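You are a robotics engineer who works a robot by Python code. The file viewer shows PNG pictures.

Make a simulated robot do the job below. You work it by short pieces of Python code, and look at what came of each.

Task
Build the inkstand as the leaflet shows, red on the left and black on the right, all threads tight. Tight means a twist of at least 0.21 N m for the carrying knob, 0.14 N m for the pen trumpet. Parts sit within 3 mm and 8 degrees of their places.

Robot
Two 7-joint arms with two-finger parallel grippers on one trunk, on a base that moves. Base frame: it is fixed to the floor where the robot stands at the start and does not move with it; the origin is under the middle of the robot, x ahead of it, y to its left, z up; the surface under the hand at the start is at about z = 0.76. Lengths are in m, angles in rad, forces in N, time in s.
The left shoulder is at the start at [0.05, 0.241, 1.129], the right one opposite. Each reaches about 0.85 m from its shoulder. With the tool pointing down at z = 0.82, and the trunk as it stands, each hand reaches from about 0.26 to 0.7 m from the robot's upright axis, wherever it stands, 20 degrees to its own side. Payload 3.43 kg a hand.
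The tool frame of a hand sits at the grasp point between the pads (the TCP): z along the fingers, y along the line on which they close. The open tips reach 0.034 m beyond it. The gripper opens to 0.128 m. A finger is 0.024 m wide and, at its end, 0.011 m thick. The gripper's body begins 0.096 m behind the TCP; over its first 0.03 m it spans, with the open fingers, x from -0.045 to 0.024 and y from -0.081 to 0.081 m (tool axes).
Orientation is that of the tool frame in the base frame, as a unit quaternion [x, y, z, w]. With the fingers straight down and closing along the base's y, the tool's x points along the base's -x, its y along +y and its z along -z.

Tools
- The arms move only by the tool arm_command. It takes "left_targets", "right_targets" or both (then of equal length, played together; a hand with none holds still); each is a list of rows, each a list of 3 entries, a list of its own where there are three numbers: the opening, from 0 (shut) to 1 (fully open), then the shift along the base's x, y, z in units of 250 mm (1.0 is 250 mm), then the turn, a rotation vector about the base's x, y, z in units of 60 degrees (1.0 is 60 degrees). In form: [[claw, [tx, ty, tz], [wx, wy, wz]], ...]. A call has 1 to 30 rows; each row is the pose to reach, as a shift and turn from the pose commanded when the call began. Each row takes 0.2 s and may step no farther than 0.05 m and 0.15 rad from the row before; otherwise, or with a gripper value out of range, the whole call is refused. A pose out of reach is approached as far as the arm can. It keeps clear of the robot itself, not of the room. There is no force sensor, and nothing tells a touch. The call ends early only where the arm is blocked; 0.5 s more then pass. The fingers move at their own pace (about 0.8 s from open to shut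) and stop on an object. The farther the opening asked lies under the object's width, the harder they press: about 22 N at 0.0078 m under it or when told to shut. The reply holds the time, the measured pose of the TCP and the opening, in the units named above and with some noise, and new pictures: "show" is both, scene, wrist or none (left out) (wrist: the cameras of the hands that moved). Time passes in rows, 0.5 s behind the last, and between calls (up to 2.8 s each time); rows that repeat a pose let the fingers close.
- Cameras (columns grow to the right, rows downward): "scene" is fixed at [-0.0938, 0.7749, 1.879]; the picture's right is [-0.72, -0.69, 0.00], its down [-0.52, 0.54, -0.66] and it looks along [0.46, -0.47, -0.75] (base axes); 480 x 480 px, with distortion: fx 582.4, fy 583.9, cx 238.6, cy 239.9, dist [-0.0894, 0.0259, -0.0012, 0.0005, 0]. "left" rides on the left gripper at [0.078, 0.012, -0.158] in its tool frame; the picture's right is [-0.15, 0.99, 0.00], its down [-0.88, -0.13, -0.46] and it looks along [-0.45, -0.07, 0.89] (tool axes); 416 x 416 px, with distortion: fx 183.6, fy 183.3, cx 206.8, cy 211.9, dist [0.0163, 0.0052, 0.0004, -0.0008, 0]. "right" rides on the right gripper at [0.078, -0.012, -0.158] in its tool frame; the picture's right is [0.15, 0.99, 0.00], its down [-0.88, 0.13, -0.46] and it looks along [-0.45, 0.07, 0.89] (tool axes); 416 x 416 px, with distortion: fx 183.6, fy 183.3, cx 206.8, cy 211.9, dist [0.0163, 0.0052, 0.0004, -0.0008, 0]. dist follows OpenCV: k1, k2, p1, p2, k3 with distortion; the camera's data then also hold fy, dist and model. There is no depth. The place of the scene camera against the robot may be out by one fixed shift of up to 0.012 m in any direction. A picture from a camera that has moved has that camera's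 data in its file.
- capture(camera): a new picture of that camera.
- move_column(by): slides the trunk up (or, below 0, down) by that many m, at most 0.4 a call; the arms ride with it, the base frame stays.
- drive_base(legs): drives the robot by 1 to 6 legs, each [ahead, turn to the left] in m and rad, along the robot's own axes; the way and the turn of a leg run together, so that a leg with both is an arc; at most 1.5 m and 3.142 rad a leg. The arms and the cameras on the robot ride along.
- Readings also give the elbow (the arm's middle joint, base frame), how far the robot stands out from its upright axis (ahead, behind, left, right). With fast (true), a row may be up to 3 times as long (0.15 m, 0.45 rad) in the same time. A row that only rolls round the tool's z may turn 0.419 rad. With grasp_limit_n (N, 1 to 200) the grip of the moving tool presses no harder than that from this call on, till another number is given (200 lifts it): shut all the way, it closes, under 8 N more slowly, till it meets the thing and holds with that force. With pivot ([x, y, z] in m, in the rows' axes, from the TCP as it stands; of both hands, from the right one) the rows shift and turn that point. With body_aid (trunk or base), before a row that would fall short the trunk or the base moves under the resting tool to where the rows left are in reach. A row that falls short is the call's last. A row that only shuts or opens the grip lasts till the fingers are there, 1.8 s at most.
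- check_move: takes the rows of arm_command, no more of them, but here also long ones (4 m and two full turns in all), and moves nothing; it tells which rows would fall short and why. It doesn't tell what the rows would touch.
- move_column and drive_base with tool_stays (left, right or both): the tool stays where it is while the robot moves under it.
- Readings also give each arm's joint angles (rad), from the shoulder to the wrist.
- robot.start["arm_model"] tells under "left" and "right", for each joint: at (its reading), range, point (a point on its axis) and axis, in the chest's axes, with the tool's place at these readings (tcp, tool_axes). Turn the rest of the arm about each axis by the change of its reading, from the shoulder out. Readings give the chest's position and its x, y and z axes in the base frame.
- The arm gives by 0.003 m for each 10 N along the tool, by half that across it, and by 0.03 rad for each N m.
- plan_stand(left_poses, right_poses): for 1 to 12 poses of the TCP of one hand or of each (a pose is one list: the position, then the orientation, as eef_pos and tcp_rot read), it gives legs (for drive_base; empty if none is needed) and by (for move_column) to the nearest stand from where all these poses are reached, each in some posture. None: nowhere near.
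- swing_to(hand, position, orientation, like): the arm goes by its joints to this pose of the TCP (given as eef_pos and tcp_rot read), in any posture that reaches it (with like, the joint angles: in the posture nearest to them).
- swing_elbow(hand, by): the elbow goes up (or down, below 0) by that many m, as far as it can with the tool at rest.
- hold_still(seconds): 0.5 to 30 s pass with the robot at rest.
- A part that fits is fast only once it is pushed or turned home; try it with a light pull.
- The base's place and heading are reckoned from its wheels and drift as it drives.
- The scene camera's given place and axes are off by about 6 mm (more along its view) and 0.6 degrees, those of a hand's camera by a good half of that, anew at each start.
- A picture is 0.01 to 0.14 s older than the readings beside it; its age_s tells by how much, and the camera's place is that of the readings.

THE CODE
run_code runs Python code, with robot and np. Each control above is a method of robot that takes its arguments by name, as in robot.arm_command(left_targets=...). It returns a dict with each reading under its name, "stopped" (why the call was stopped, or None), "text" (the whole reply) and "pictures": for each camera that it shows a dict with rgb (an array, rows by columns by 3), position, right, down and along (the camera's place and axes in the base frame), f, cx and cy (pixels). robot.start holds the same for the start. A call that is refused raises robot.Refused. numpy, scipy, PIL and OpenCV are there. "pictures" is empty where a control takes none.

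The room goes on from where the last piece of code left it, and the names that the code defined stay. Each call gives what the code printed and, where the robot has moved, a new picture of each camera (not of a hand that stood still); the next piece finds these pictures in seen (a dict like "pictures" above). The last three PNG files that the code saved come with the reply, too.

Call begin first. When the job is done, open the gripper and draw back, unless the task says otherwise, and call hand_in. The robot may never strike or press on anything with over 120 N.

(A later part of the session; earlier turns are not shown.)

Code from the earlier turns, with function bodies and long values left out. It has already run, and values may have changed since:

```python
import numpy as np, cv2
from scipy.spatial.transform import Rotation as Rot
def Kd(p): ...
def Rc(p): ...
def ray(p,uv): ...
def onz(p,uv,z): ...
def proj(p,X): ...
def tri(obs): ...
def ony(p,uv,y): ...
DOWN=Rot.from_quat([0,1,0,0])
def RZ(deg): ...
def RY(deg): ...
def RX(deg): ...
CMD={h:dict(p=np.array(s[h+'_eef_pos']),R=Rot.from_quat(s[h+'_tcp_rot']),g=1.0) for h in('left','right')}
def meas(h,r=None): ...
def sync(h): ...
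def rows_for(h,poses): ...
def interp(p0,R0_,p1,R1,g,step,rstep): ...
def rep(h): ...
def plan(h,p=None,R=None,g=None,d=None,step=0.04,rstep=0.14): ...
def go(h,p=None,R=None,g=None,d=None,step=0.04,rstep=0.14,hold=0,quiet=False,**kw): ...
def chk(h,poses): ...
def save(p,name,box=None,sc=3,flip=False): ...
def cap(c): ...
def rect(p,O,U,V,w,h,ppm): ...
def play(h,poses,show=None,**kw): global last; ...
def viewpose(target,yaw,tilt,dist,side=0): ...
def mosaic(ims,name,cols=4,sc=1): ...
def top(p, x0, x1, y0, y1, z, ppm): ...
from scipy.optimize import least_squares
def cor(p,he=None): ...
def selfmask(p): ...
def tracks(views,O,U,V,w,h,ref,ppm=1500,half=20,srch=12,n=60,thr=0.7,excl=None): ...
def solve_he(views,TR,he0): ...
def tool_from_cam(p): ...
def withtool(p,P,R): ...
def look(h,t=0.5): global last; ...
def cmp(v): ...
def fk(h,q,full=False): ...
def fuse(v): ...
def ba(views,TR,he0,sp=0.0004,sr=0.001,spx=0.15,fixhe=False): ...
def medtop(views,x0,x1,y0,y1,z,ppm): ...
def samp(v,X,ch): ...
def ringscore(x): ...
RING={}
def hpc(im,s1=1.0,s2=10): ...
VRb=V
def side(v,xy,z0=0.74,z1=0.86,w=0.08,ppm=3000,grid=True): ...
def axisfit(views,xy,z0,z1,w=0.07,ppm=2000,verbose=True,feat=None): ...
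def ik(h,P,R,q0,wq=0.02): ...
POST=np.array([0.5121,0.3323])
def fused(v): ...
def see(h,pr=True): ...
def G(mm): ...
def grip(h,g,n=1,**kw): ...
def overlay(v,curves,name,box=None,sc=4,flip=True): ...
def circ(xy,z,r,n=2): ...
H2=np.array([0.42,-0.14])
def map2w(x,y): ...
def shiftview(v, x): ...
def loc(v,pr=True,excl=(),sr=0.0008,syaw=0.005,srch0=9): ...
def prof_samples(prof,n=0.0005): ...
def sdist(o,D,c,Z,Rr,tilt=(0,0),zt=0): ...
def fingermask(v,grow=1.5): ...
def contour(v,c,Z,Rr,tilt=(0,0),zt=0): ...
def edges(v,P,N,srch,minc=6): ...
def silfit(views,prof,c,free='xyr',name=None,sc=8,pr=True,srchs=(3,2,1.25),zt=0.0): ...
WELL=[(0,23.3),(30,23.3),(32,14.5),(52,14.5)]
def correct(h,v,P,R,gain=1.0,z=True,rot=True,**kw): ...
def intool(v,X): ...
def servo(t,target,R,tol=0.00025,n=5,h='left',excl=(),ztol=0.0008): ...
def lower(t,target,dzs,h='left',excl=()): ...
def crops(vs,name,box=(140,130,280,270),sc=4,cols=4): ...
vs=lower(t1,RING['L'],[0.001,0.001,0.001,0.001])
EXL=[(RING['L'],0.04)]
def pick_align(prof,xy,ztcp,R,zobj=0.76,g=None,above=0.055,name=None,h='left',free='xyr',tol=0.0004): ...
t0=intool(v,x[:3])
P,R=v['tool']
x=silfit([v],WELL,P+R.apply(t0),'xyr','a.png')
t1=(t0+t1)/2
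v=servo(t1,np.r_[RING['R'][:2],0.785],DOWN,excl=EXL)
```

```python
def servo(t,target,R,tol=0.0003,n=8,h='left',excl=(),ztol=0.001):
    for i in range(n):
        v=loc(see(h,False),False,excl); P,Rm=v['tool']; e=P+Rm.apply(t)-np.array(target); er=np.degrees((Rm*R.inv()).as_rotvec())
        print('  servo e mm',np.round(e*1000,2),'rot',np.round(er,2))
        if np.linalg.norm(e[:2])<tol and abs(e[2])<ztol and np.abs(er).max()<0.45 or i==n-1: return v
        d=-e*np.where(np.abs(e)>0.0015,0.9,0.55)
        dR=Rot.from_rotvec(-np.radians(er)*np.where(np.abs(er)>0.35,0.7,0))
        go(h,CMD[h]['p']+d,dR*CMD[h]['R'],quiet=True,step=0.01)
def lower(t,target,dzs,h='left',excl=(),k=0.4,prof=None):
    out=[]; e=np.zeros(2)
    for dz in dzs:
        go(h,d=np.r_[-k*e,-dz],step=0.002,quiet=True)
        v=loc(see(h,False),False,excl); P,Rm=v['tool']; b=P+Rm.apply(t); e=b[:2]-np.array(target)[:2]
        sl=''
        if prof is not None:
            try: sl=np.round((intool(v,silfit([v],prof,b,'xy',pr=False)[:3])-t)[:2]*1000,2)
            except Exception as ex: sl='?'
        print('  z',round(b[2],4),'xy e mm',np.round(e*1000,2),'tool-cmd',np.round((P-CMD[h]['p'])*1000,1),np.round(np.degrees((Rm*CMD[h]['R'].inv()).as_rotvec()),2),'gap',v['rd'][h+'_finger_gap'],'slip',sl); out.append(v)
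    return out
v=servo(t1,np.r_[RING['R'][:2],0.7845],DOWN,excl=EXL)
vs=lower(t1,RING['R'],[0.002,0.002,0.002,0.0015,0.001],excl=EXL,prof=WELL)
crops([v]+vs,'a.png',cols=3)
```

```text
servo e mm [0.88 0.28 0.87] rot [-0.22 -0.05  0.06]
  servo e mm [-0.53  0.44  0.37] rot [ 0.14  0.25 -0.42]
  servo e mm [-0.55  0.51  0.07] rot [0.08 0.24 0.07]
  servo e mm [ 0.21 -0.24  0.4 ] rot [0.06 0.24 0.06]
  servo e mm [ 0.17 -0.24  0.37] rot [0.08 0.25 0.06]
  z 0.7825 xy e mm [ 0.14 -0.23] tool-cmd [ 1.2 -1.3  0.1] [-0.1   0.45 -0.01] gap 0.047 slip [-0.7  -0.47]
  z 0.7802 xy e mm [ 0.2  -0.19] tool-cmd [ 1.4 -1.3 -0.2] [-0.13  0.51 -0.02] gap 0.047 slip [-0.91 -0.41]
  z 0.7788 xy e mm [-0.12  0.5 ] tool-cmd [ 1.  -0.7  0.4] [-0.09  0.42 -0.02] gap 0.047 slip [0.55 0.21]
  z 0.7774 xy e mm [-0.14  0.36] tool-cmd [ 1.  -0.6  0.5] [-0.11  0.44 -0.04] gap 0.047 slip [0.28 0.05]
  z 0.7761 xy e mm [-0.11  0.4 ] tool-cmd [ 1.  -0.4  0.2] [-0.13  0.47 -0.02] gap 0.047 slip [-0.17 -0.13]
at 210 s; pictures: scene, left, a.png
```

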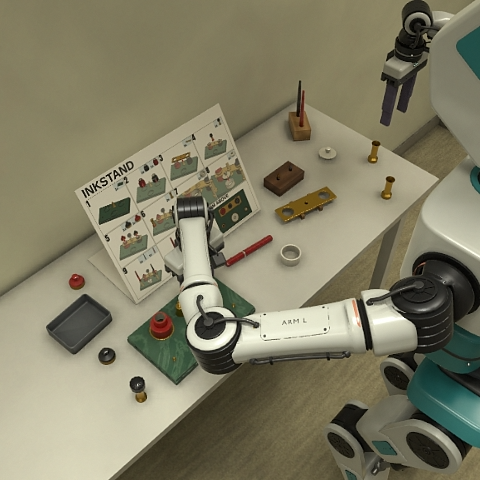

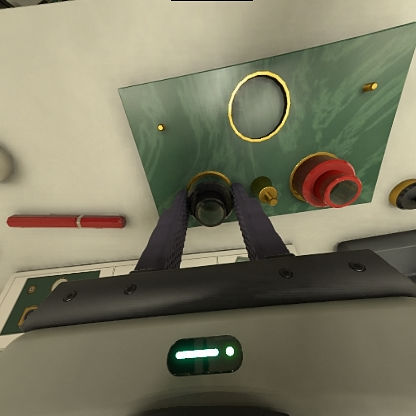

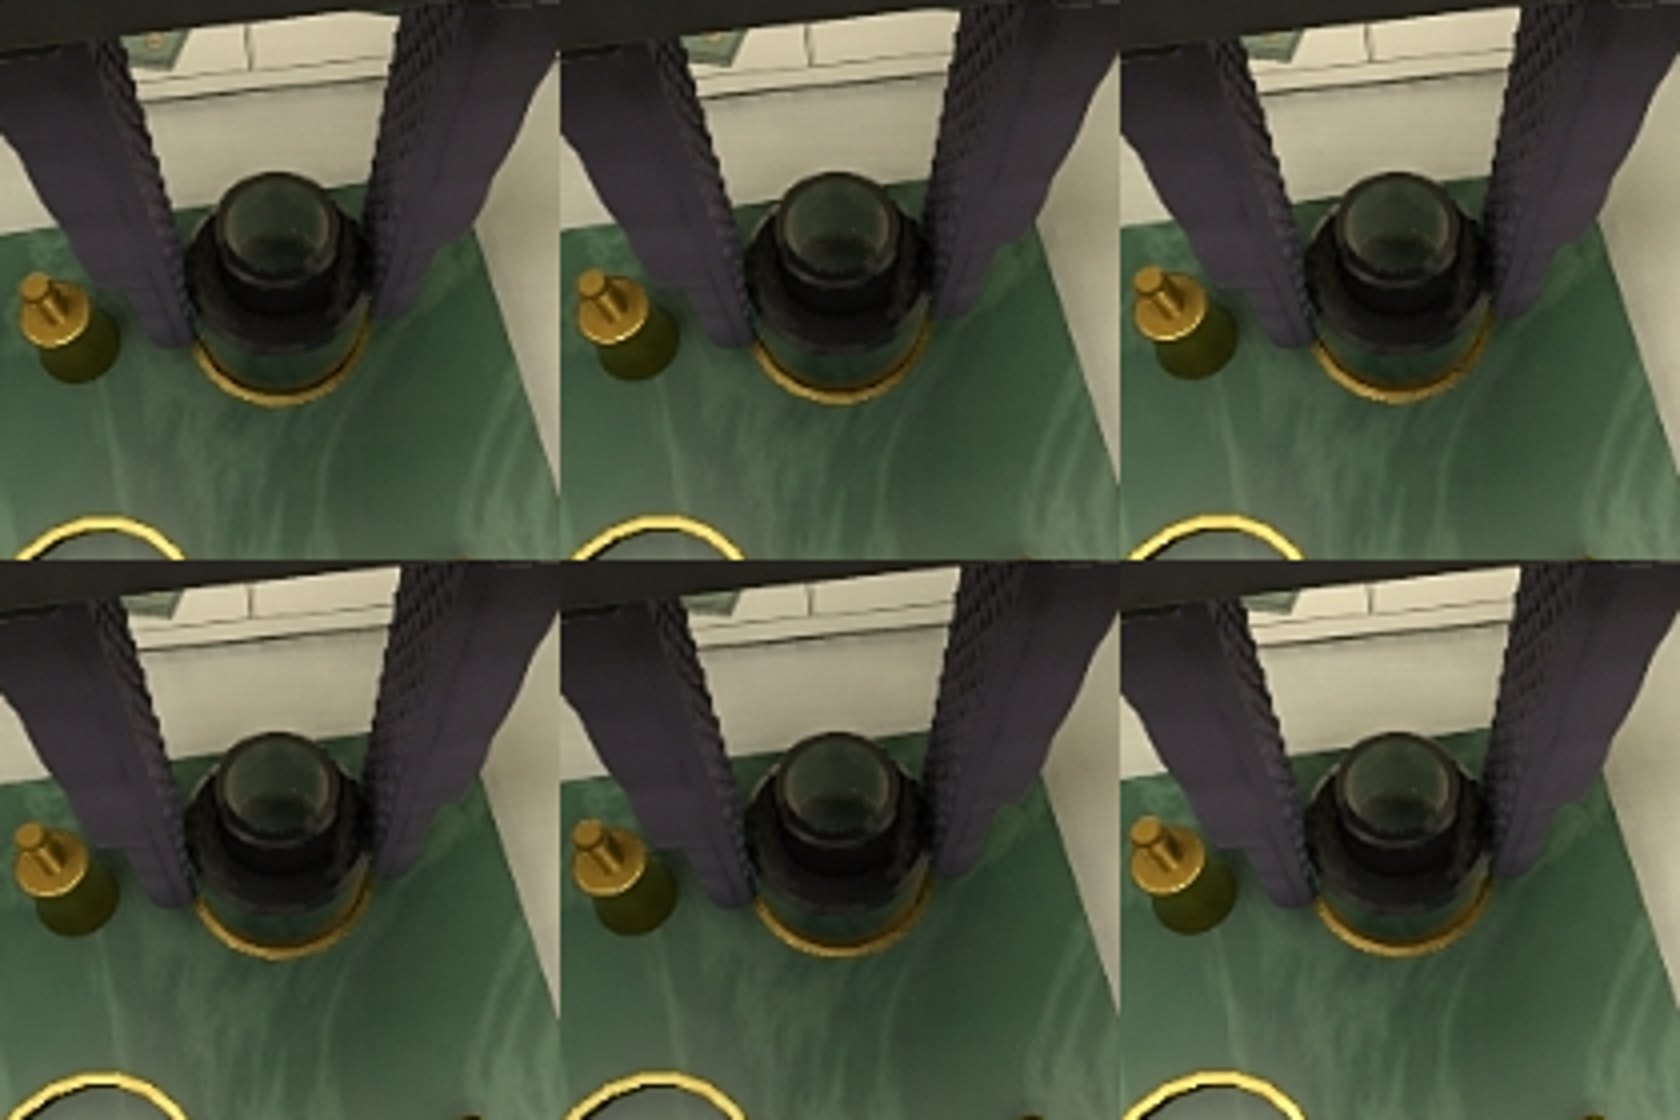

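```python
def imshift(va,vb,box):
    a=va['rgb'][box[1]:box[3],box[0]:box[2]].astype(np.float32).mean(2); b=vb['rgb'][box[1]-6:box[3]+6,box[0]-6:box[2]+6].astype(np.float32).mean(2)
    c=cv2.matchTemplate(b,a,cv2.TM_CCOEFF_NORMED); j,k=np.unravel_index(c.argmax(),c.shape); j=min(max(j,1),11);k=min(max(k,1),11)
    dx=0.5*(c[j,k-1]-c[j,k+1])/(c[j,k-1]-2*c[j,k]+c[j,k+1]);dy=0.5*(c[j-1,k]-c[j+1,k])/(c[j-1,k]-2*c[j,k]+c[j+1,k])
    return np.round([k-6+dx,j-6+dy,c[j,k]],2)
vs+=lower(t1,RING['R'],[0.001,0.001],excl=EXL,k=0)
for u in vs: print(imshift(v,u,(196,196,226,222)))
```

```text
z 0.7757 xy e mm [-0.1   0.41] tool-cmd [ 1.  -0.4  0.8] [-0.14  0.46 -0.03] gap 0.047 slip 
  z 0.7744 xy e mm [-0.07  0.37] tool-cmd [ 1.  -0.5  0.5] [-0.12  0.41 -0.02] gap 0.047 slip 
[0.03 0.05 0.98]
[0.02 0.11 0.96]
[0.01 0.11 0.93]
[-0.01  0.03  0.89]
[-0.03 -0.08  0.89]
[-0.03 -0.12  0.9 ]
[-0.03 -0.11  0.9 ]
at 212 s; pictures: scene
```

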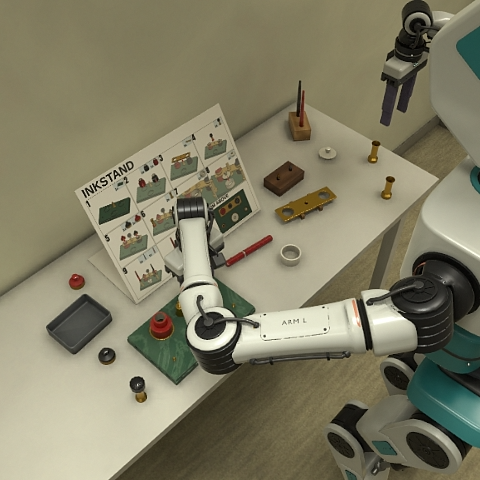

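```python
vs=lower(t1,RING['R'],[0.001,0.001],excl=EXL,k=0)
for u in vs: print(imshift(v,u,(196,196,226,222)))
grip('left',G(53)); u=see('left'); print('after release',imshift(v,u,(196,196,226,222)))
go('left',d=[0,0,0.03],step=0.008,quiet=True); go('left',d=[0,0,0.04],g=G(64),step=0.02,quiet=True)
EXL=[(RING['L'],0.04),(RING['R'],0.04)]
VW=[]
for P,R in [([0.52,0.332,0.89],DOWN),([0.53,0.332,0.88],RY(-35)*DOWN),([0.5,0.332,0.89],RZ(90)*DOWN),([0.47,0.332,0.89],RZ(180)*DOWN)]:
    go('left',P,R,g=1,quiet=True,rstep=0.14); VW.append(loc(see('left'),excl=EXL))
for k in 'LR': x=silfit(VW,WELL,np.r_[RING[k][:2],0.774],'xyzr'); print((x[:2]-RING[k][:2])*1000)
save(VW[1],'a.png',box=(90,50,340,220),sc=6,flip=True)
mosaic([side(VW[1],xy,0.76,0.85,0.07,6000)[0] for xy in(RING['L'],POST,RING['R'])],'b.png',cols=3)
```

```text
z 0.7734 xy e mm [-0.   0.4] tool-cmd [ 1.1 -0.4  0.5] [-0.13  0.44 -0.01] gap 0.047 slip 
  z 0.7733 xy e mm [-0.09  0.  ] tool-cmd [ 0.8 -0.9  1.4] [-0.09  0.19  0.03] gap 0.047 slip 
[-0.04 -0.11  0.9 ]
[-0.03 -0.12  0.9 ]
gap 0.053
left fused [0.5129 0.2744 0.8187] err [ 0.3 -0.2  0.6] [-0.09  0.25  0.01] gap 0.053 q [1.232, 0.796, -1.379, 1.499, -1.803, 1.503, -2.452]
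after release [0.03 0.2  0.88]
left fused [0.5213 0.3313 0.8907] err [ 1.3 -0.7  0.7] [-0.08 -0.01  0.04] gap 0.1277 q [1.344, 0.897, -1.314, 1.468, -1.719, 1.632, -2.594]
loc n 123 res px 0.06 shift mm [ 0.07 -0.01  0.02] deg [-0.01  0.01  0.01] tool [0.5214 0.3313 0.8907]
left fused [0.5305 0.3312 0.8807] err [ 0.5 -0.8  0.7] [-0.13  0.42 -0.26] gap 0.1277 q [1.129, 1.213, -1.312, 1.988, -2.232, 1.072, -2.246]
loc n 83 res px 0.11 shift mm [0.46 0.34 0.23] deg [-0.02 -0.    0.01] tool [0.531  0.3315 0.8809]
left fused [0.5013 0.3319 0.8898] err [ 1.3 -0.1 -0.2] [-0.13 -0.26 -0.06] gap 0.1277 q [1.197, 0.93, -1.129, 1.573, -1.792, 1.7, -0.993]
loc n 106 res px 0.07 shift mm [-0.18 -0.18  0.21] deg [-0.    0.01  0.  ] tool [0.5011 0.3317 0.89  ]
left fused [0.4703 0.3317 0.8904] err [ 0.3 -0.3  0.4] [ 0.11 -0.22  0.05] gap 0.1277 q [1.096, 0.991, -1.023, 1.716, -1.808, 1.74, 0.634]
loc n 98 res px 0.06 shift mm [-0.62 -0.41  0.42] deg [ 0.    0.01 -0.03] tool [0.4696 0.3313 0.8909]
fit c [0.5114 0.3909 0.7744] dr mm 0.54 tilt deg [0. 0.] res 0.5 n 436
[0.2001 0.2146]
fit c [0.5124 0.2742 0.7748] dr mm 0.63 tilt deg [0. 0.] res 0.39 n 396
[-0.6255  0.2352]
at 227 s; pictures: scene, left, a.png, b.png
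```

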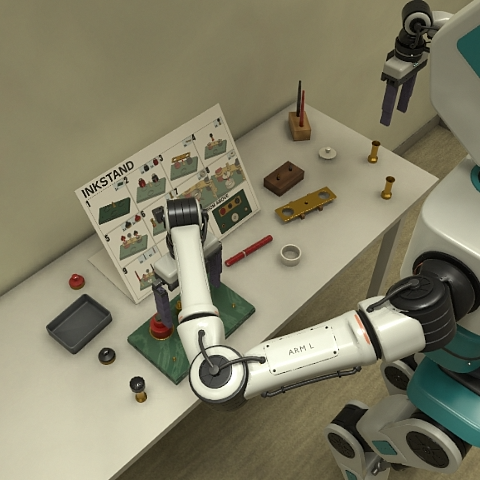

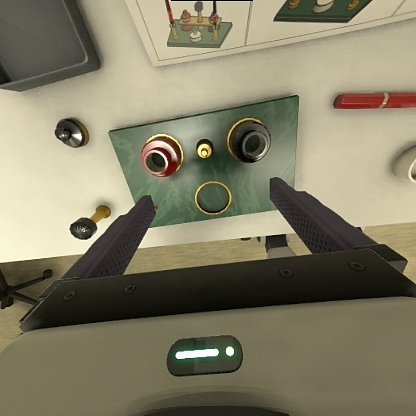

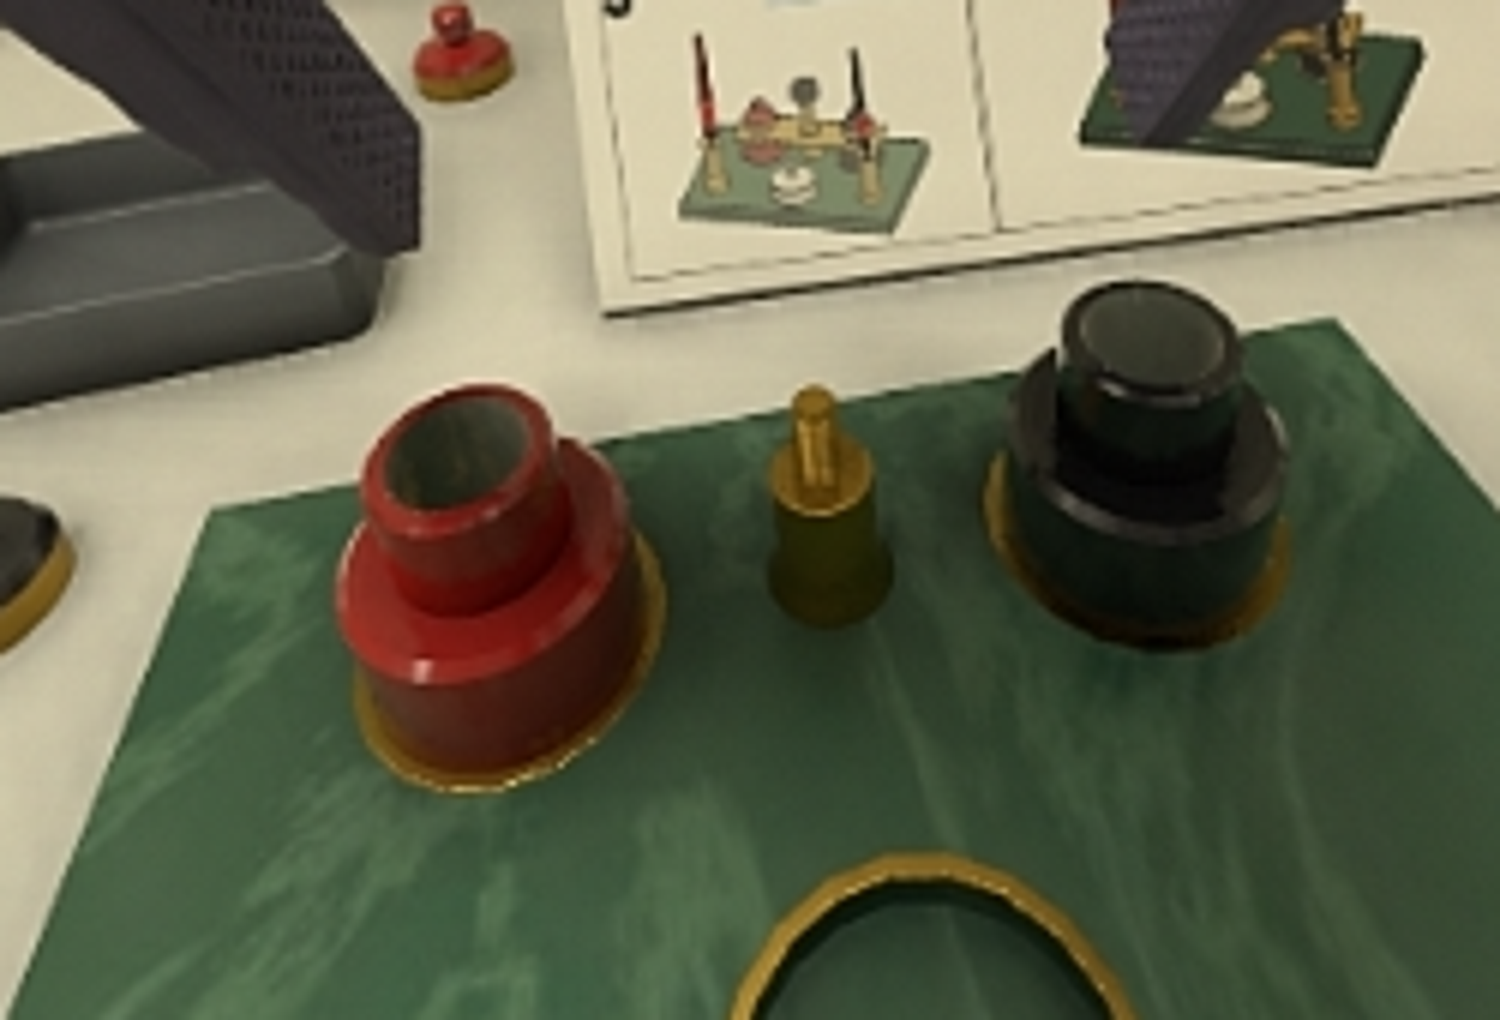

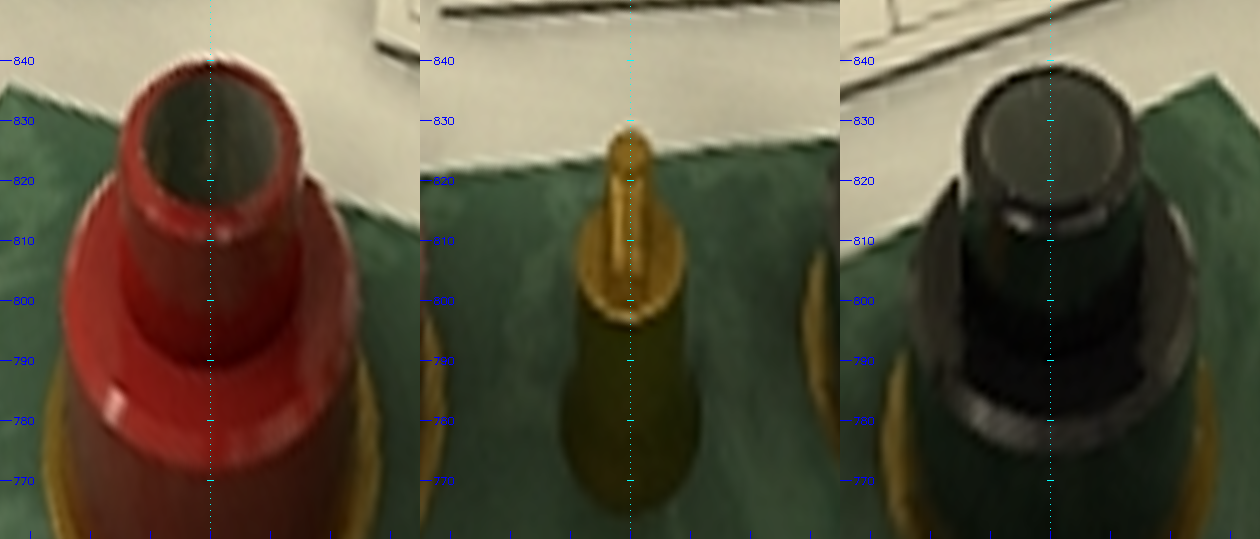

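```python
YC=np.array([0.524,-0.127]); YPSI=-15.4
def Ryoke(psi,t=9): return RZ(psi+90)*RY(t)*DOWN
RYk=Ryoke(YPSI)
PY=np.r_[YC,0.7735]-RYk.apply([0,0,0.025]); print(PY)
go('left',[0.5,0.3,0.91],RZ(90)*DOWN,g=G(62),quiet=True)
ps=plan('left',PY+[0,0,0.08],RYk)
chk('left',ps+[(PY,RYk,0.5)])
```

```text
[ 0.525  -0.1232  0.7982]
left hand would fall short: row 12 (row 12: the arm would meet the robot's body; short by 0.009 m and 0.0 rad; the last pose is in reach with the trunk moved by -0.05 m; with body_aid the robot looks for a place from which the rows are in reach)
at 230 s; pictures: scene, left
```

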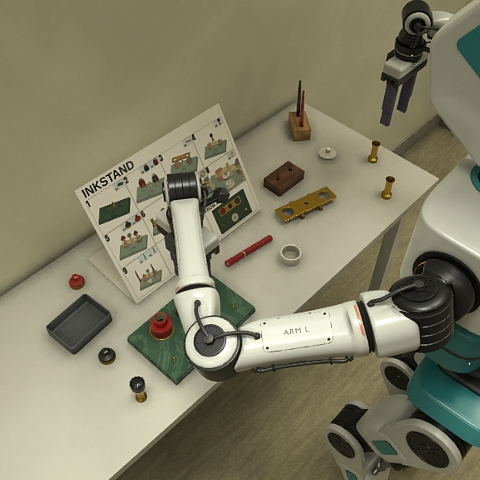

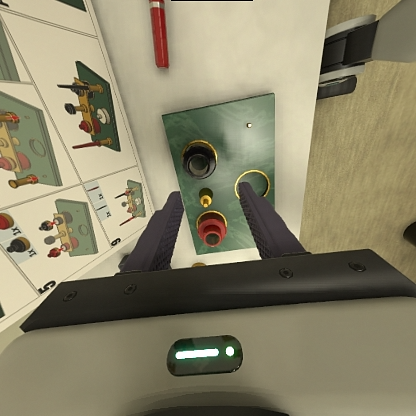

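```python
for t in(13,16,20):
    RYk=Ryoke(YPSI,t); PY=np.r_[YC,0.7735]-RYk.apply([0,0,0.024])
    ps=plan('left',PY+[0,0,0.08],RYk)
    print(t); chk('left',ps+[(PY,RYk,0.5)])
```

```text
13
every row is in reach
16
every row is in reach
20
every row is in reach
at 230 s; pictures: scene
```

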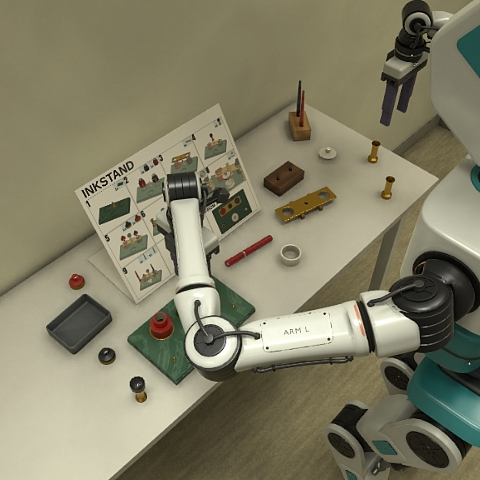

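```python
TY=15
RYk=Ryoke(YPSI,TY); PY=np.r_[YC,0.7735]-RYk.apply([0,0,0.026])
go('left',[0.5,0.05,0.91],RYk,quiet=True)
go('left',PY+[0,0,0.07],quiet=True); vy=see('left')
YD=dict(L=0.084,W=0.0225,s=0.05835,r=0.016,rc=0.0047,th=0.004)
def ysd(o,D,Pc,Rm,dm):
    ol=Rm.inv().apply(o-Pc); Dl=Rm.inv().apply(D); ds=[];hs=[]
    for z in(0,-dm['th']):
        q=ol[:2]+Dl[:,:2]*((z-ol[2])/Dl[:,2:3])
        ds.append(np.maximum(np.abs(q[:,0])-dm['W'],np.abs(q[:,1])-dm['L']))
        hs.append(np.max([dm['r']-np.hypot(q[:,0],np.abs(q[:,1])-dm['s']),dm['rc']-np.hypot(q[:,0],q[:,1])],0))
    return np.maximum(np.minimum(*ds),np.minimum(*hs))
def ycont(v,Pc,Rm,dm):
    uv=proj(v,Pc+Rm.apply([[a*0.03,b*0.095,0] for a in(-1,1) for b in(-1,1)])); lo=np.floor(uv.min(0))-2;hi=np.ceil(uv.max(0))+2;k=2
    gu,gv=np.meshgrid(np.arange(lo[0],hi[0],1/k),np.arange(lo[1],hi[1],1/k))
    d=ysd(v['position'],ray(v,np.c_[gu.ravel(),gv.ravel()]),Pc,Rm,dm).reshape(gu.shape)
    C=np.vstack([c.reshape(-1,2)[::2] for c in cv2.findContours((d<0).astype(np.uint8),cv2.RETR_LIST,cv2.CHAIN_APPROX_NONE)[0]])
    gy,gx=np.gradient(d); g=np.c_[gx[C[:,1],C[:,0]],gy[C[:,1],C[:,0]]]; gn=np.linalg.norm(g,axis=1)[:,None]+1e-12; N=g/gn
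    return (C-N*d[C[:,1],C[:,0]][:,None]/gn)/k+lo,N
def yfit(views,Pc,Rm,free=(0,1,5),dims=(),name=None,srchs=(3,2,1.25)):
    dm=dict(YD); free=list(free)
    ch=[{**v,'rgb':np.dstack([np.clip(255*(v['rgb'][...,0].astype(float)-v['rgb'][...,2])/(v['rgb'][...,0]+10.),0,255)]*3)} for v in views]
    for sr_ in srchs:
        E=[edges(c,*ycont(v,Pc,Rm,dm),sr_,minc=12) for v,c in zip(views,ch)]; D=[ray(v,e) for v,e in zip(views,E)]
        def un(y):
            x=np.zeros(6); x[free]=y[:len(free)]; d2=dict(dm); d2.update({k:dm[k]+y[len(free)+i] for i,k in enumerate(dims)})
            return Pc+x[:3],Rot.from_rotvec(x[3:])*Rm,d2
        so=least_squares(lambda y:np.concatenate([ysd(v['position'],d,*un(y)) for v,d in zip(views,D)])*1000,np.zeros(len(free)+len(dims)),loss='cauchy',f_scale=0.3,x_scale=1e-3)
        Pc,Rm,dm=un(so.x)
    print('yoke',Pc,np.round(Rm.as_rotvec(degrees=True),2),{k:round(dm[k]*1000,2) for k in dims},'res',round(np.median(np.abs(so.fun)),2),len(so.fun))
    if name:
        v=views[-1]; P,_=ycont(v,Pc,Rm,dm); lo=np.maximum(np.floor(P.min(0)).astype(int)-25,0); hi=np.ceil(P.max(0)).astype(int)+25; sc=6
        im=cv2.resize(v['rgb'][lo[1]:hi[1],lo[0]:hi[0]],None,fx=sc,fy=sc,interpolation=cv2.INTER_CUBIC)
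        for pts,col in((P,(0,255,255)),(E[-1],(255,0,255))):
            for u in (pts-lo+0.5)*sc-0.5: cv2.circle(im,(int(round(u[0])),int(round(u[1]))),1,col,-1)
        save(im,name,sc=1,flip=True)
    return Pc,Rm,dm
Pc,Rm,dm=yfit([VRb[i] for i in(1,6,13,14)]+[vy],np.r_[YC,0.7755],RZ(YPSI),free=(0,1,2,5),dims=('L','W','s','r','rc','th'),name='a.png')
_=yfit([vy],Pc,Rm)
```

```text
left fused [ 0.5272 -0.1207  0.8695] err [ 1.4 -0.2  0.9] [-0.21 -0.04 -0.13] gap 0.0625 q [1.318, -0.195, -1.246, 0.761, -1.799, 1.48, -0.946]
yoke [ 0.5237 -0.1273  0.7751] [  0.     0.   -15.47] {'L': np.float64(84.81), 'W': np.float64(24.01), 's': np.float64(58.18), 'r': np.float64(14.18), 'rc': np.float64(1.8), 'th': np.float64(-0.0)} res 0.32 2034
yoke [ 0.5222 -0.1261  0.7751] [  0.    0.  -15.6] {} res 0.53 296
at 234 s; pictures: scene, left, a.png
```

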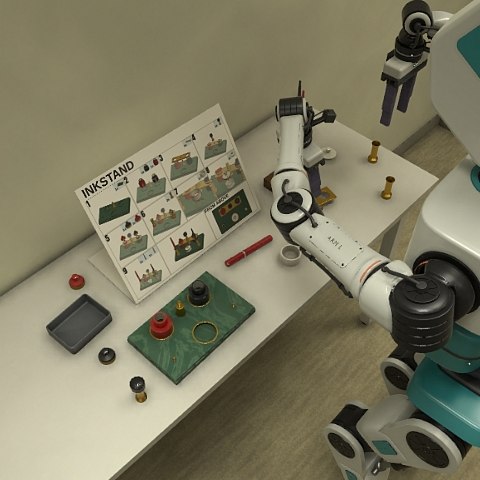

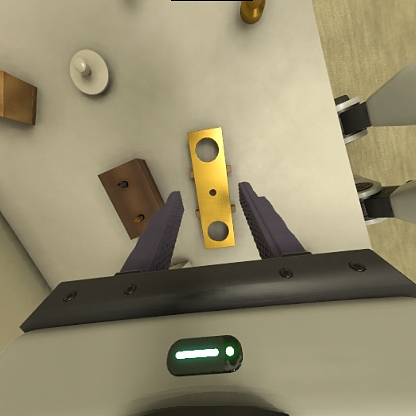

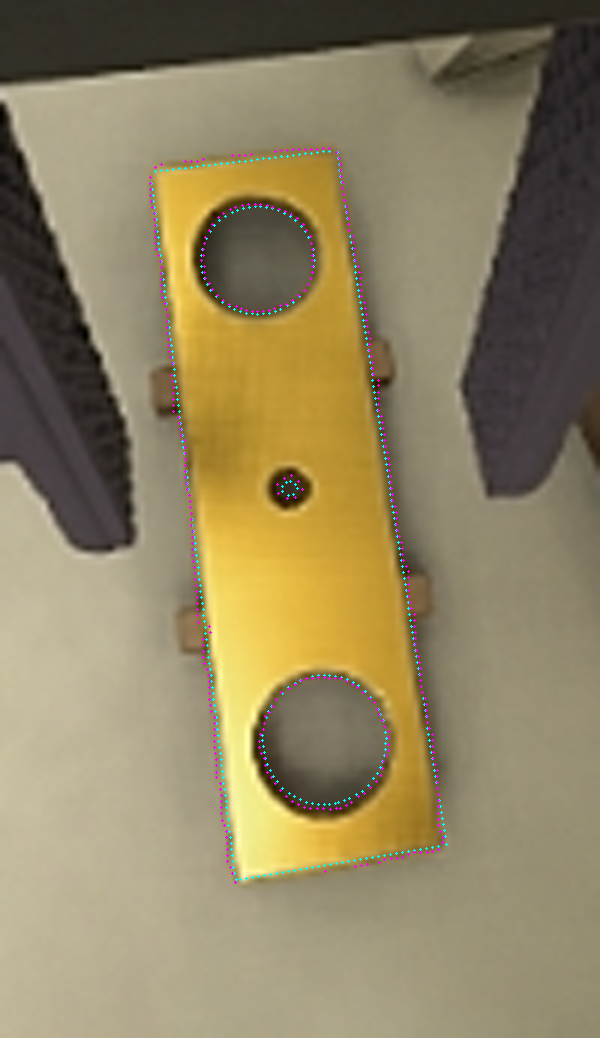

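```python
import inspect
def yfit(views,Pc,Rm,free=(0,1,5),dims=(),name=None,srchs=(3,2,1.25),pr=True):
    dm=dict(YD); free=list(free)
    for sr_ in srchs:
        E=[edges(v,*ycont(v,Pc,Rm,dm),sr_,minc=8) for v in views]; D=[ray(v,e) for v,e in zip(views,E)]
        def un(y):
            x=np.zeros(6); x[free]=y[:len(free)]; d2=dict(dm); d2.update({k:dm[k]+y[len(free)+i] for i,k in enumerate(dims)})
            return Pc+x[:3],Rot.from_rotvec(x[3:])*Rm,d2
        so=least_squares(lambda y:np.concatenate([ysd(v['position'],d,*un(y)) for v,d in zip(views,D)])*1000,np.zeros(len(free)+len(dims)),loss='cauchy',f_scale=0.3,x_scale=1e-3)
        Pc,Rm,dm=un(so.x)
    if pr: print('yoke',Pc,np.round(Rm.as_rotvec(degrees=True),2),{k:round(float(dm[k])*1000,2) for k in dims},'res',round(np.median(np.abs(so.fun)),2),len(so.fun))
    if name:
        v=views[-1]; P,_=ycont(v,Pc,Rm,dm); lo=np.maximum(np.floor(P.min(0)).astype(int)-35,0); hi=np.ceil(P.max(0)).astype(int)+35; sc=6
        im=cv2.resize(v['rgb'][lo[1]:hi[1],lo[0]:hi[0]],None,fx=sc,fy=sc,interpolation=cv2.INTER_CUBIC)
        for pts,col in((P,(0,255,255)),(E[-1],(255,0,255))):
            for u in (pts-lo+0.5)*sc-0.5: cv2.circle(im,(int(round(u[0])),int(round(u[1]))),1,col,-1)
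        save(im,name,sc=1,flip=True)
    return Pc,Rm,dm
YD['th']=0.0
Pc,Rm,dm=yfit([VRb[i] for i in(6,7,8,9,10)]+[vy],np.r_[YC,0.7755],RZ(YPSI),free=(0,1,2,5),dims=('L','W','s','r','rc'))
Pc,Rm,dm=yfit([vy],Pc,Rm,dims=('L','W','s','r','rc'),name='a.png')
YD.update(dm)
```

```text
yoke [ 0.5235 -0.1272  0.7771] [  0.     0.   -15.51] {'L': 84.11, 'W': 22.8, 's': 58.15, 'r': 15.71, 'rc': 4.34} res 0.19 2466
yoke [ 0.5235 -0.1274  0.7771] [  0.     0.   -15.61] {'L': 84.33, 'W': 22.73, 's': 58.63, 'r': 16.15, 'rc': 4.95} res 0.19 445
at 234 s; pictures: a.png
```

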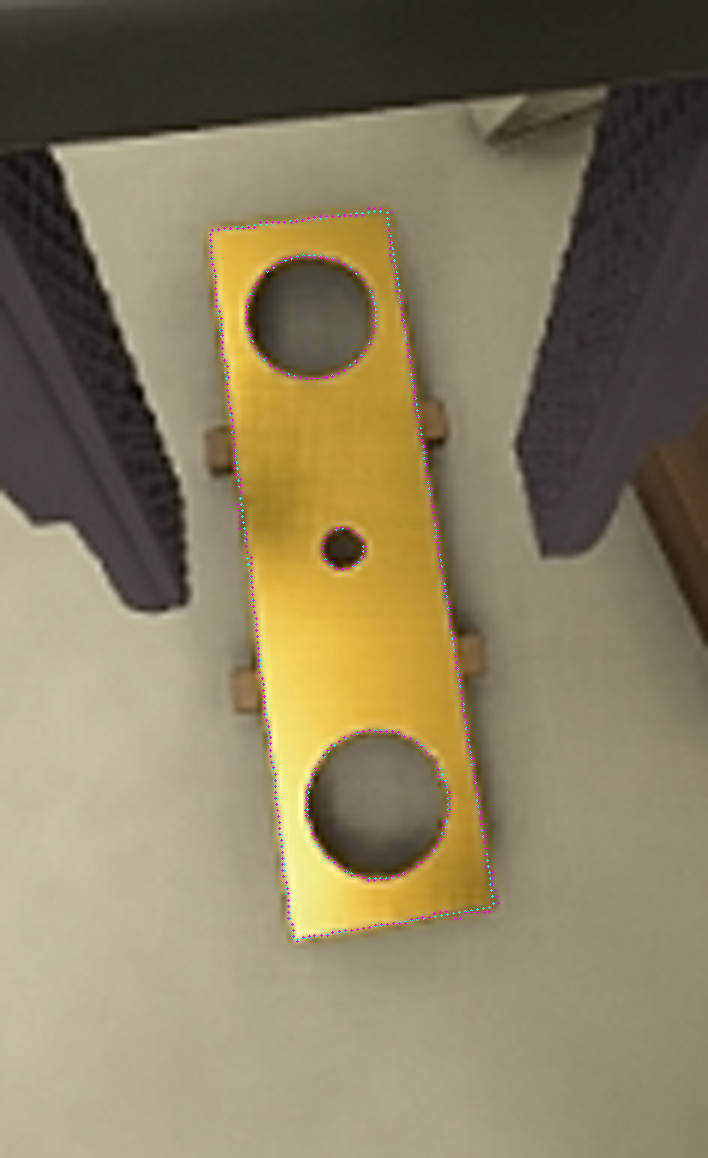

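```python
YD['s']=0.05835
RYk=Ryoke(-15.6,TY); PY=np.r_[Pc[:2],0.775]-RYk.apply([0,0,0.025])
correct('left',vy,PY+[0,0,0.07],RYk,gain=0.8)
go('left',d=[0,0,-0.055],step=0.012,quiet=True); v=see('left'); Pc,Rm,_=yfit([v],Pc,Rm)
PY=np.r_[Pc[:2],0.775]-RYk.apply([0,0,0.025])
correct('left',v,PY,RYk,rot=False,step=0.006); v=see('left'); Pc,Rm,_=yfit([v],Pc,Rm,name='a.png'); print(intool(v,Pc)*1000, (RYk.inv().apply(np.r_[PY[:2]*0,0.002]))*1000)
```

```text
left fused [ 0.5259 -0.1216  0.8136] err [ 1.7 -0.7  0.2] [-0.36  0.   -0.17] gap 0.0625 q [1.237, -0.222, -1.29, 0.681, -1.824, 1.384, -1.004]
yoke [ 0.5236 -0.1275  0.7771] [  0.    0.  -15.7] {} res 0.16 485
left fused [ 0.5246 -0.1207  0.7991] err [ 0.9 -0.2  0.2] [-0.39  0.02 -0.01] gap 0.0625 q [1.216, -0.227, -1.3, 0.658, -1.829, 1.358, -1.019]
yoke [ 0.5236 -0.1274  0.7771] [  0.     0.   -15.52] {} res 0.19 495
[ 0.6897 -0.7754 23.0221] [ 0.5176 -0.     -1.9319]
at 237 s; pictures: scene, left, a.png
```

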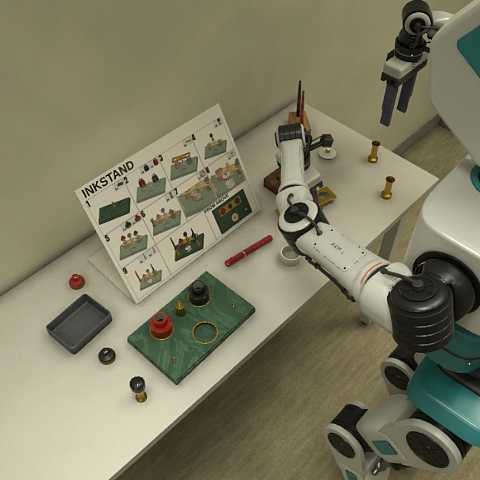

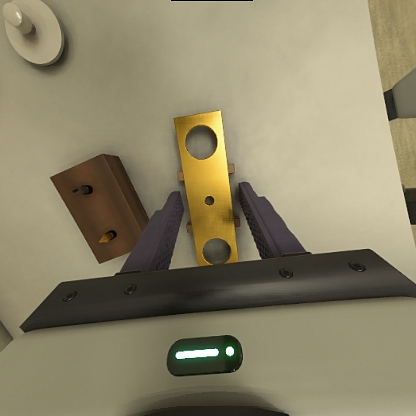

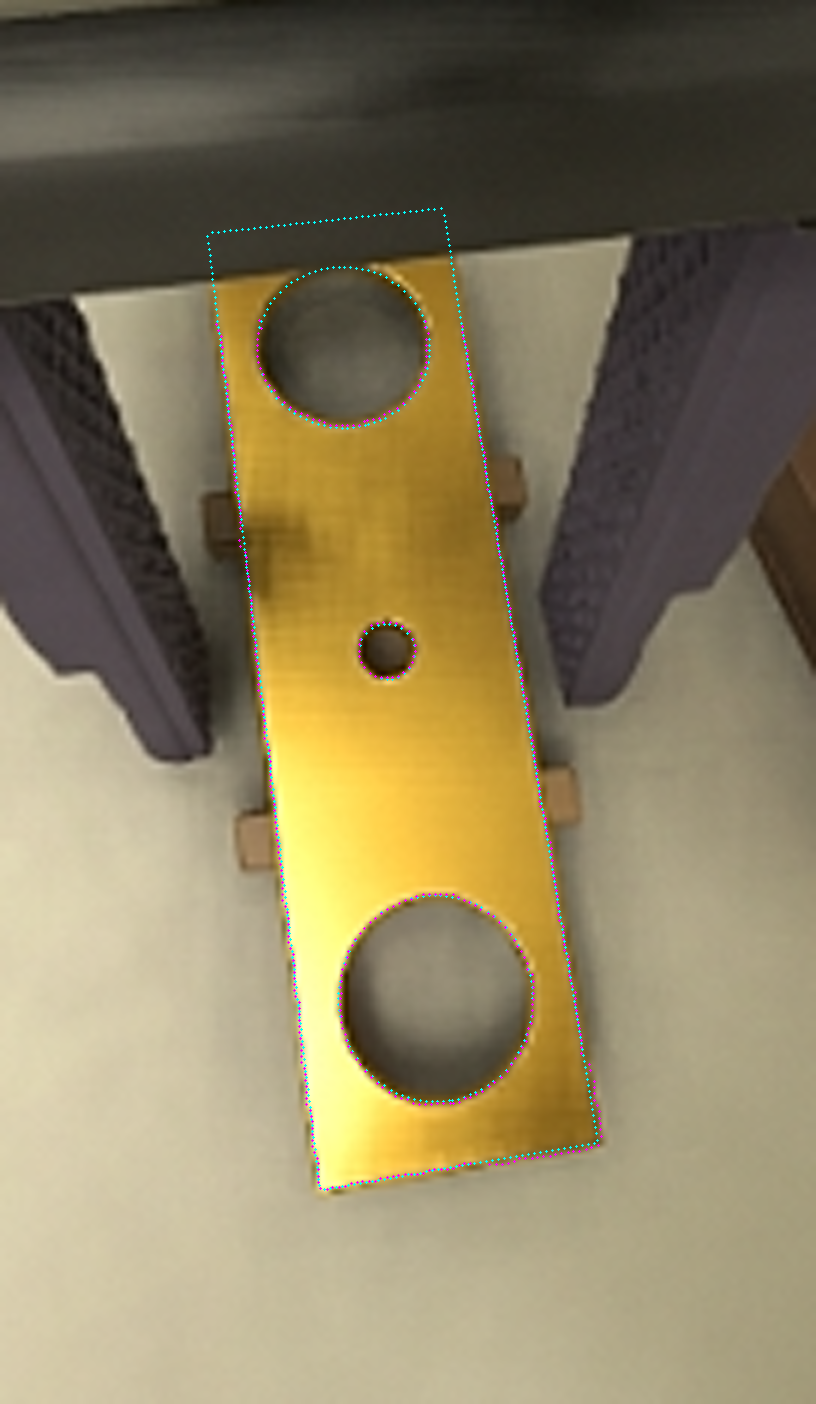

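```python
grip('left',G(50)); grip('left',0)
v=see('left'); Pc,Rm,_=yfit([v],Pc,Rm); ty=intool(v,Pc); Ry=v['tool'][1].inv()*Rm; print(ty*1000)
go('left',d=[0,0,0.02],step=0.005,quiet=True)
go('left',d=[0,0,0.07],step=0.015,quiet=True)
v2=see('left'); P,R=v2['tool']
Pc2,Rm2,_=yfit([v2],P+R.apply(ty),R*Ry,name='a.png'); print(intool(v2,Pc2)*1000)
Pc3,Rm3,_=yfit([v2],P+R.apply(ty),R*Ry,free=(0,1,2,3,5)); print(intool(v2,Pc3)*1000)
print(imshift(v,v2,(190,120,215,160)),imshift(v,v2,(202,192,218,208)))
```

```text
gap 0.0504
gap 0.0457
left fused [ 0.5248 -0.1204  0.7992] err [1.1 0.1 0.2] [-0.38 -0.06 -0.06] gap 0.0457 q [1.216, -0.225, -1.3, 0.661, -1.831, 1.358, -1.018]
yoke [ 0.5229 -0.1269  0.7771] [  0.    0.  -15.6] {} res 0.2 431
[ 0.7661  0.2066 23.0863]
left fused [ 0.5244 -0.1203  0.8897] err [0.7 0.2 0.8] [-0.39 -0.02 -0.09] gap 0.0457 q [1.351, -0.176, -1.25, 0.808, -1.768, 1.506, -0.909]
yoke [ 0.5221 -0.1266  0.8677] [ -0.01   0.03 -15.24] {} res 0.27 372
[ 0.6478  0.5428 23.0537]
yoke [ 0.5223 -0.1269  0.8709] [  2.46   0.37 -15.55] {} res 0.24 400
[ 1.788   0.3165 19.9781]
[ 0.49 -0.35  0.52] [ 0.04 -0.01  0.94]
at 243 s; pictures: scene, left, a.png
```

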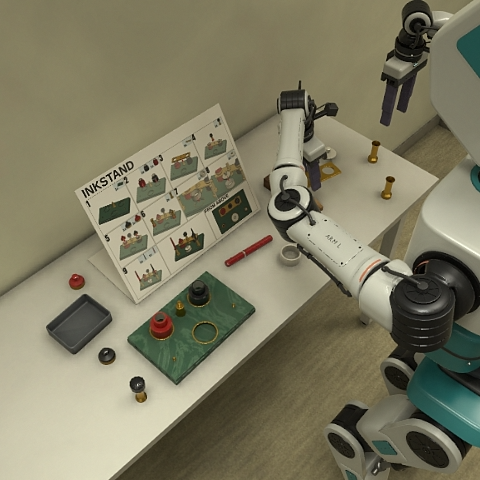

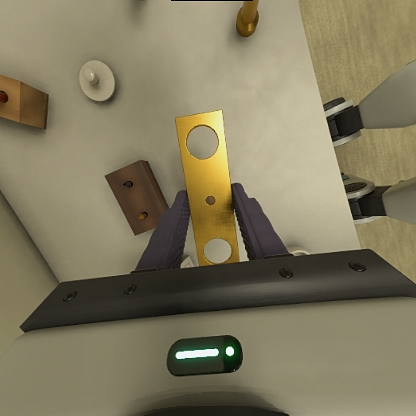

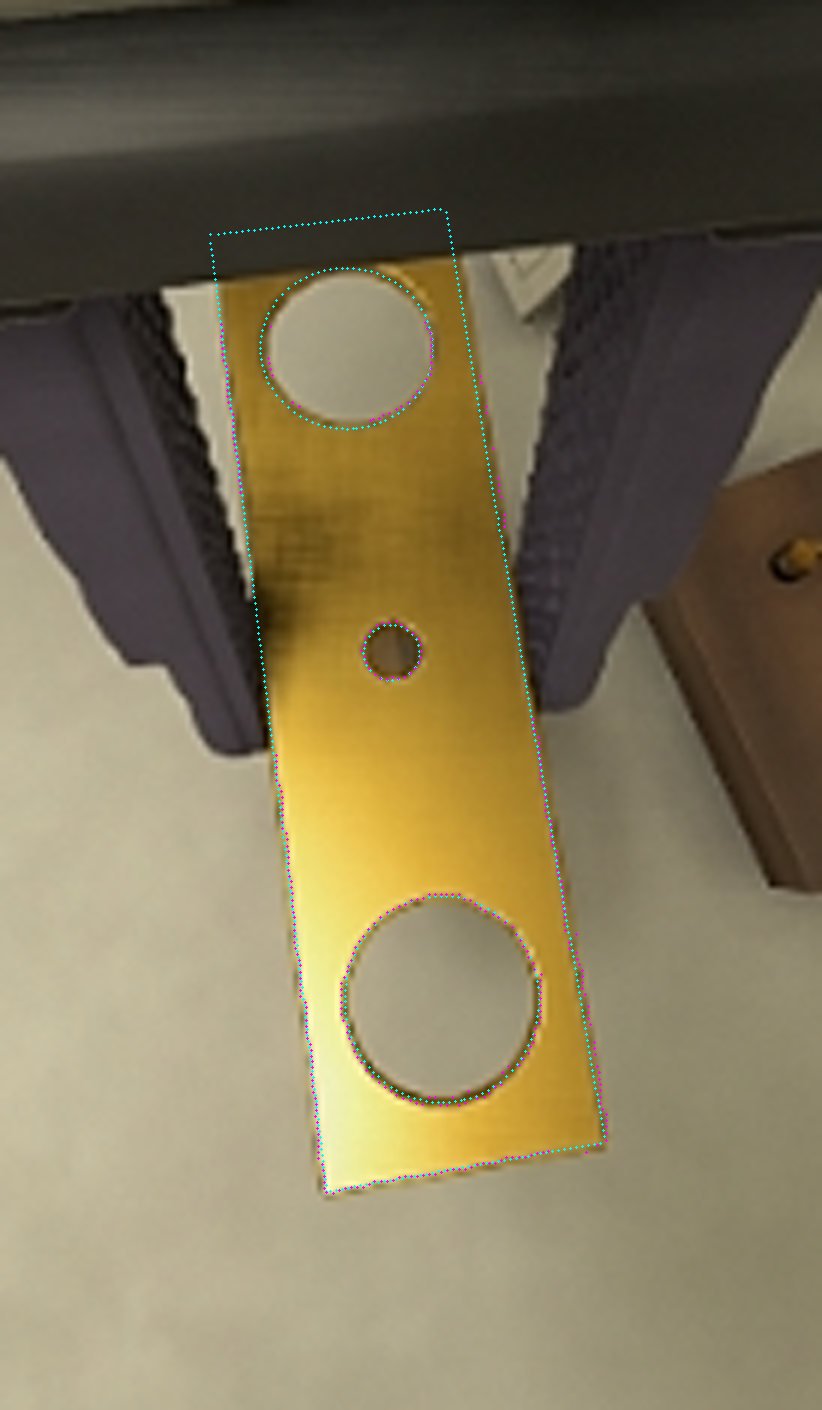

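```python
Rt=RZ(0.75)*Ry.inv()
tgt=lambda z: np.r_[POST,z]
go('left',[0.5,0.1,0.90],Rt,step=0.025,quiet=True)
go('left',tgt(0.875)-Rt.apply(ty),Rt,step=0.025,quiet=True)
EXY=[(RING['L'],0.045),(RING['R'],0.045),(POST,0.045)]
v=servo(ty,tgt(0.845),Rt,excl=EXY,n=3,tol=0.001)
v=servo(ty,tgt(0.8335),Rt,excl=EXY)
v=loc(v,excl=EXY)
P,R=v['tool']; print('plate rot',(R*Ry).as_rotvec(degrees=True))
overlay(v,[circ(RING['L'],0.826,0.015),circ(RING['R'],0.826,0.015),circ(POST,0.825,0.0038,6)],'a.png',box=(130,90,310,280),sc=7)
```

```text
servo e mm [ 1.17 -0.34 30.44] rot [ 0.04 -0.01 -0.08]
  servo e mm [0.23 0.75 2.93] rot [ 0.04  0.01 -0.11]
  servo e mm [ 0.06 -0.15  0.67] rot [-0.02  0.01 -0.08]
  servo e mm [ 0.11 -0.12 12.29] rot [-0.02  0.   -0.06]
  servo e mm [ 0.09 -0.16 -0.13] rot [ 0.02  0.02 -0.09]
loc n 67 res px 0.1 shift mm [ 0.05 -0.02 -0.04] deg [-0.    0.01 -0.02] tool [0.5123 0.3389 0.8554]
plate rot [0.0126 0.0378 0.6357]
at 252 s; pictures: scene, left, a.png
```

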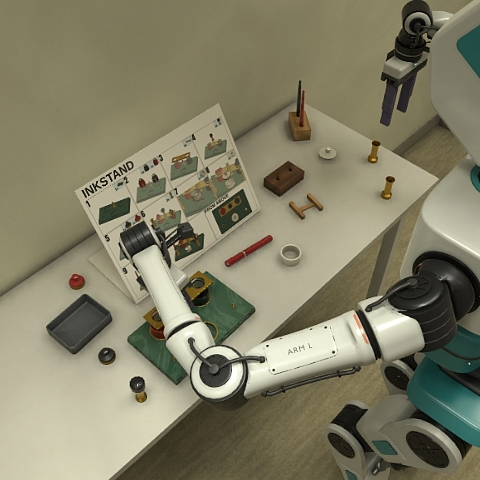

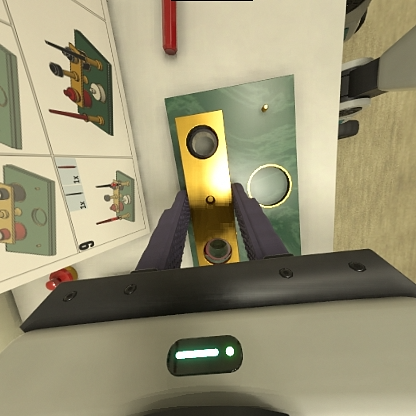

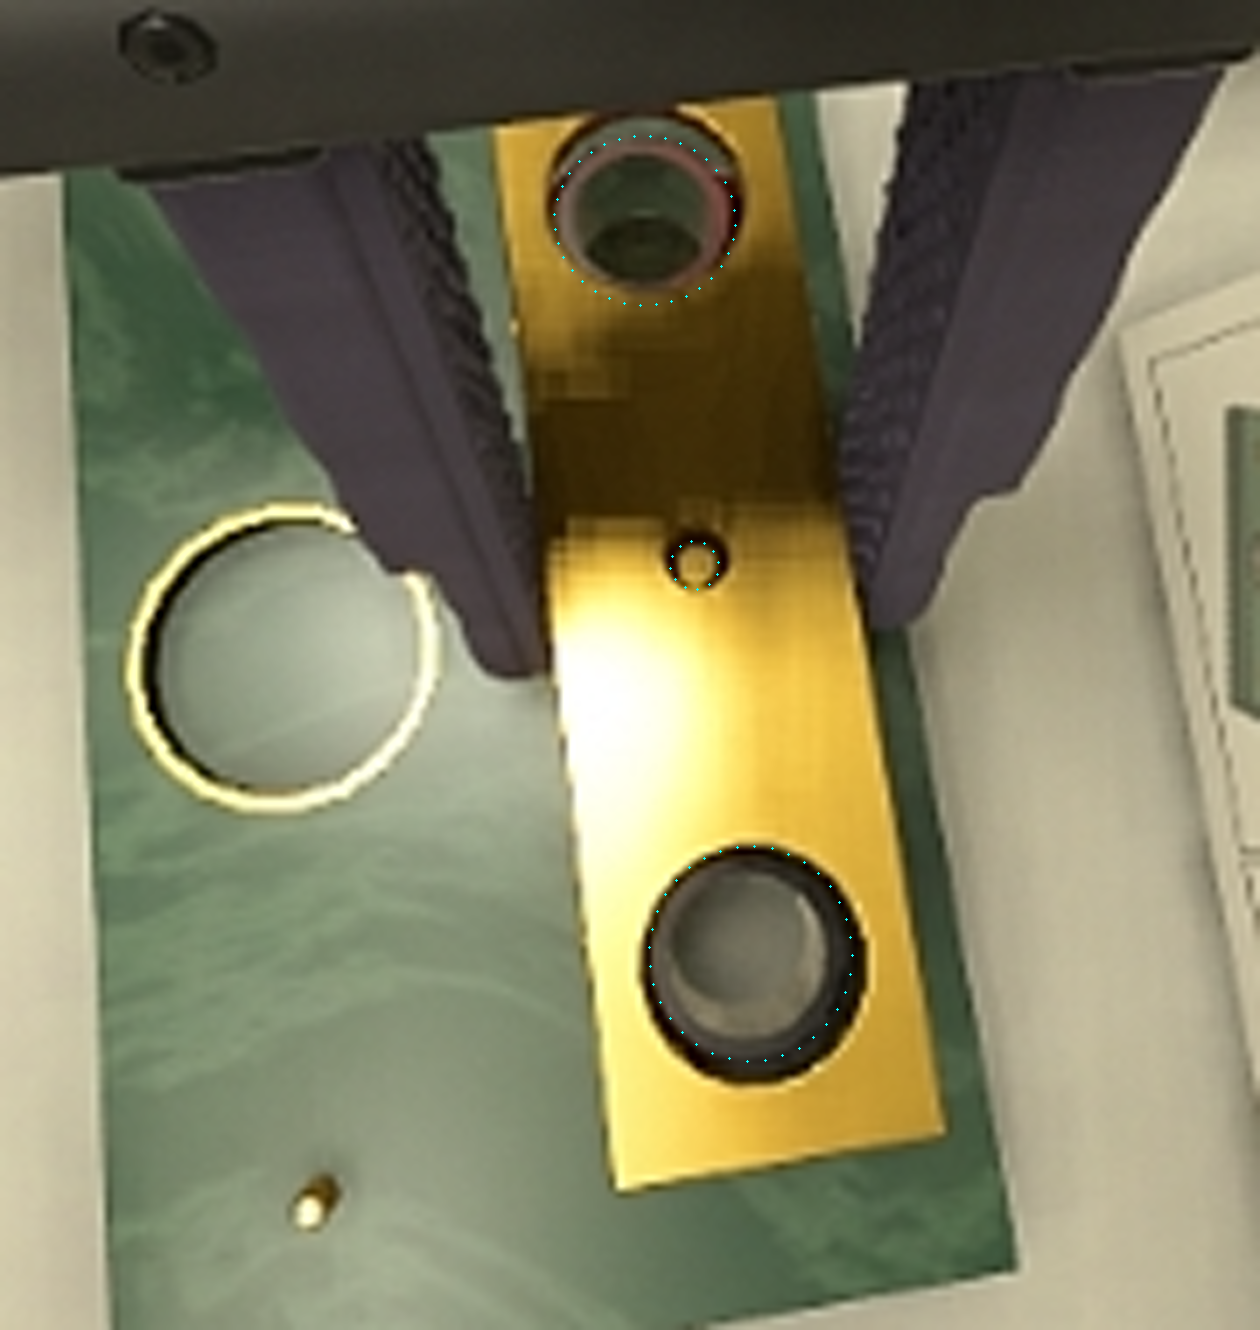

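```python
vs=lower(ty,POST,[0.002,0.002,0.002,0.002,0.003],excl=EXY,k=0.3)
crops([v]+vs,'a.png',box=(160,105,260,275),sc=3.2,cols=6)
```

```text
z 0.8315 xy e mm [ 0.14 -0.18] tool-cmd [ 1.  -0.  -0.4] [ 0.01 -0.01 -0.1 ] gap 0.0457 slip 
  z 0.8294 xy e mm [ 0.45 -0.19] tool-cmd [ 1.4 -0.1 -0.5] [ 0.01  0.05 -0.09] gap 0.0457 slip 
  z 0.8278 xy e mm [ 0.44 -0.05] tool-cmd [ 1.5 -0.  -0.1] [ 0.05 -0.   -0.11] gap 0.0457 slip 
  z 0.8261 xy e mm [0.44 0.02] tool-cmd [1.6 0.  0.2] [ 0.03  0.01 -0.06] gap 0.0457 slip 
  z 0.8232 xy e mm [0.5  0.01] tool-cmd [1.8 0.  0.3] [ 0.03  0.07 -0.07] gap 0.0457 slip
at 258 s; pictures: scene, left, a.png
```

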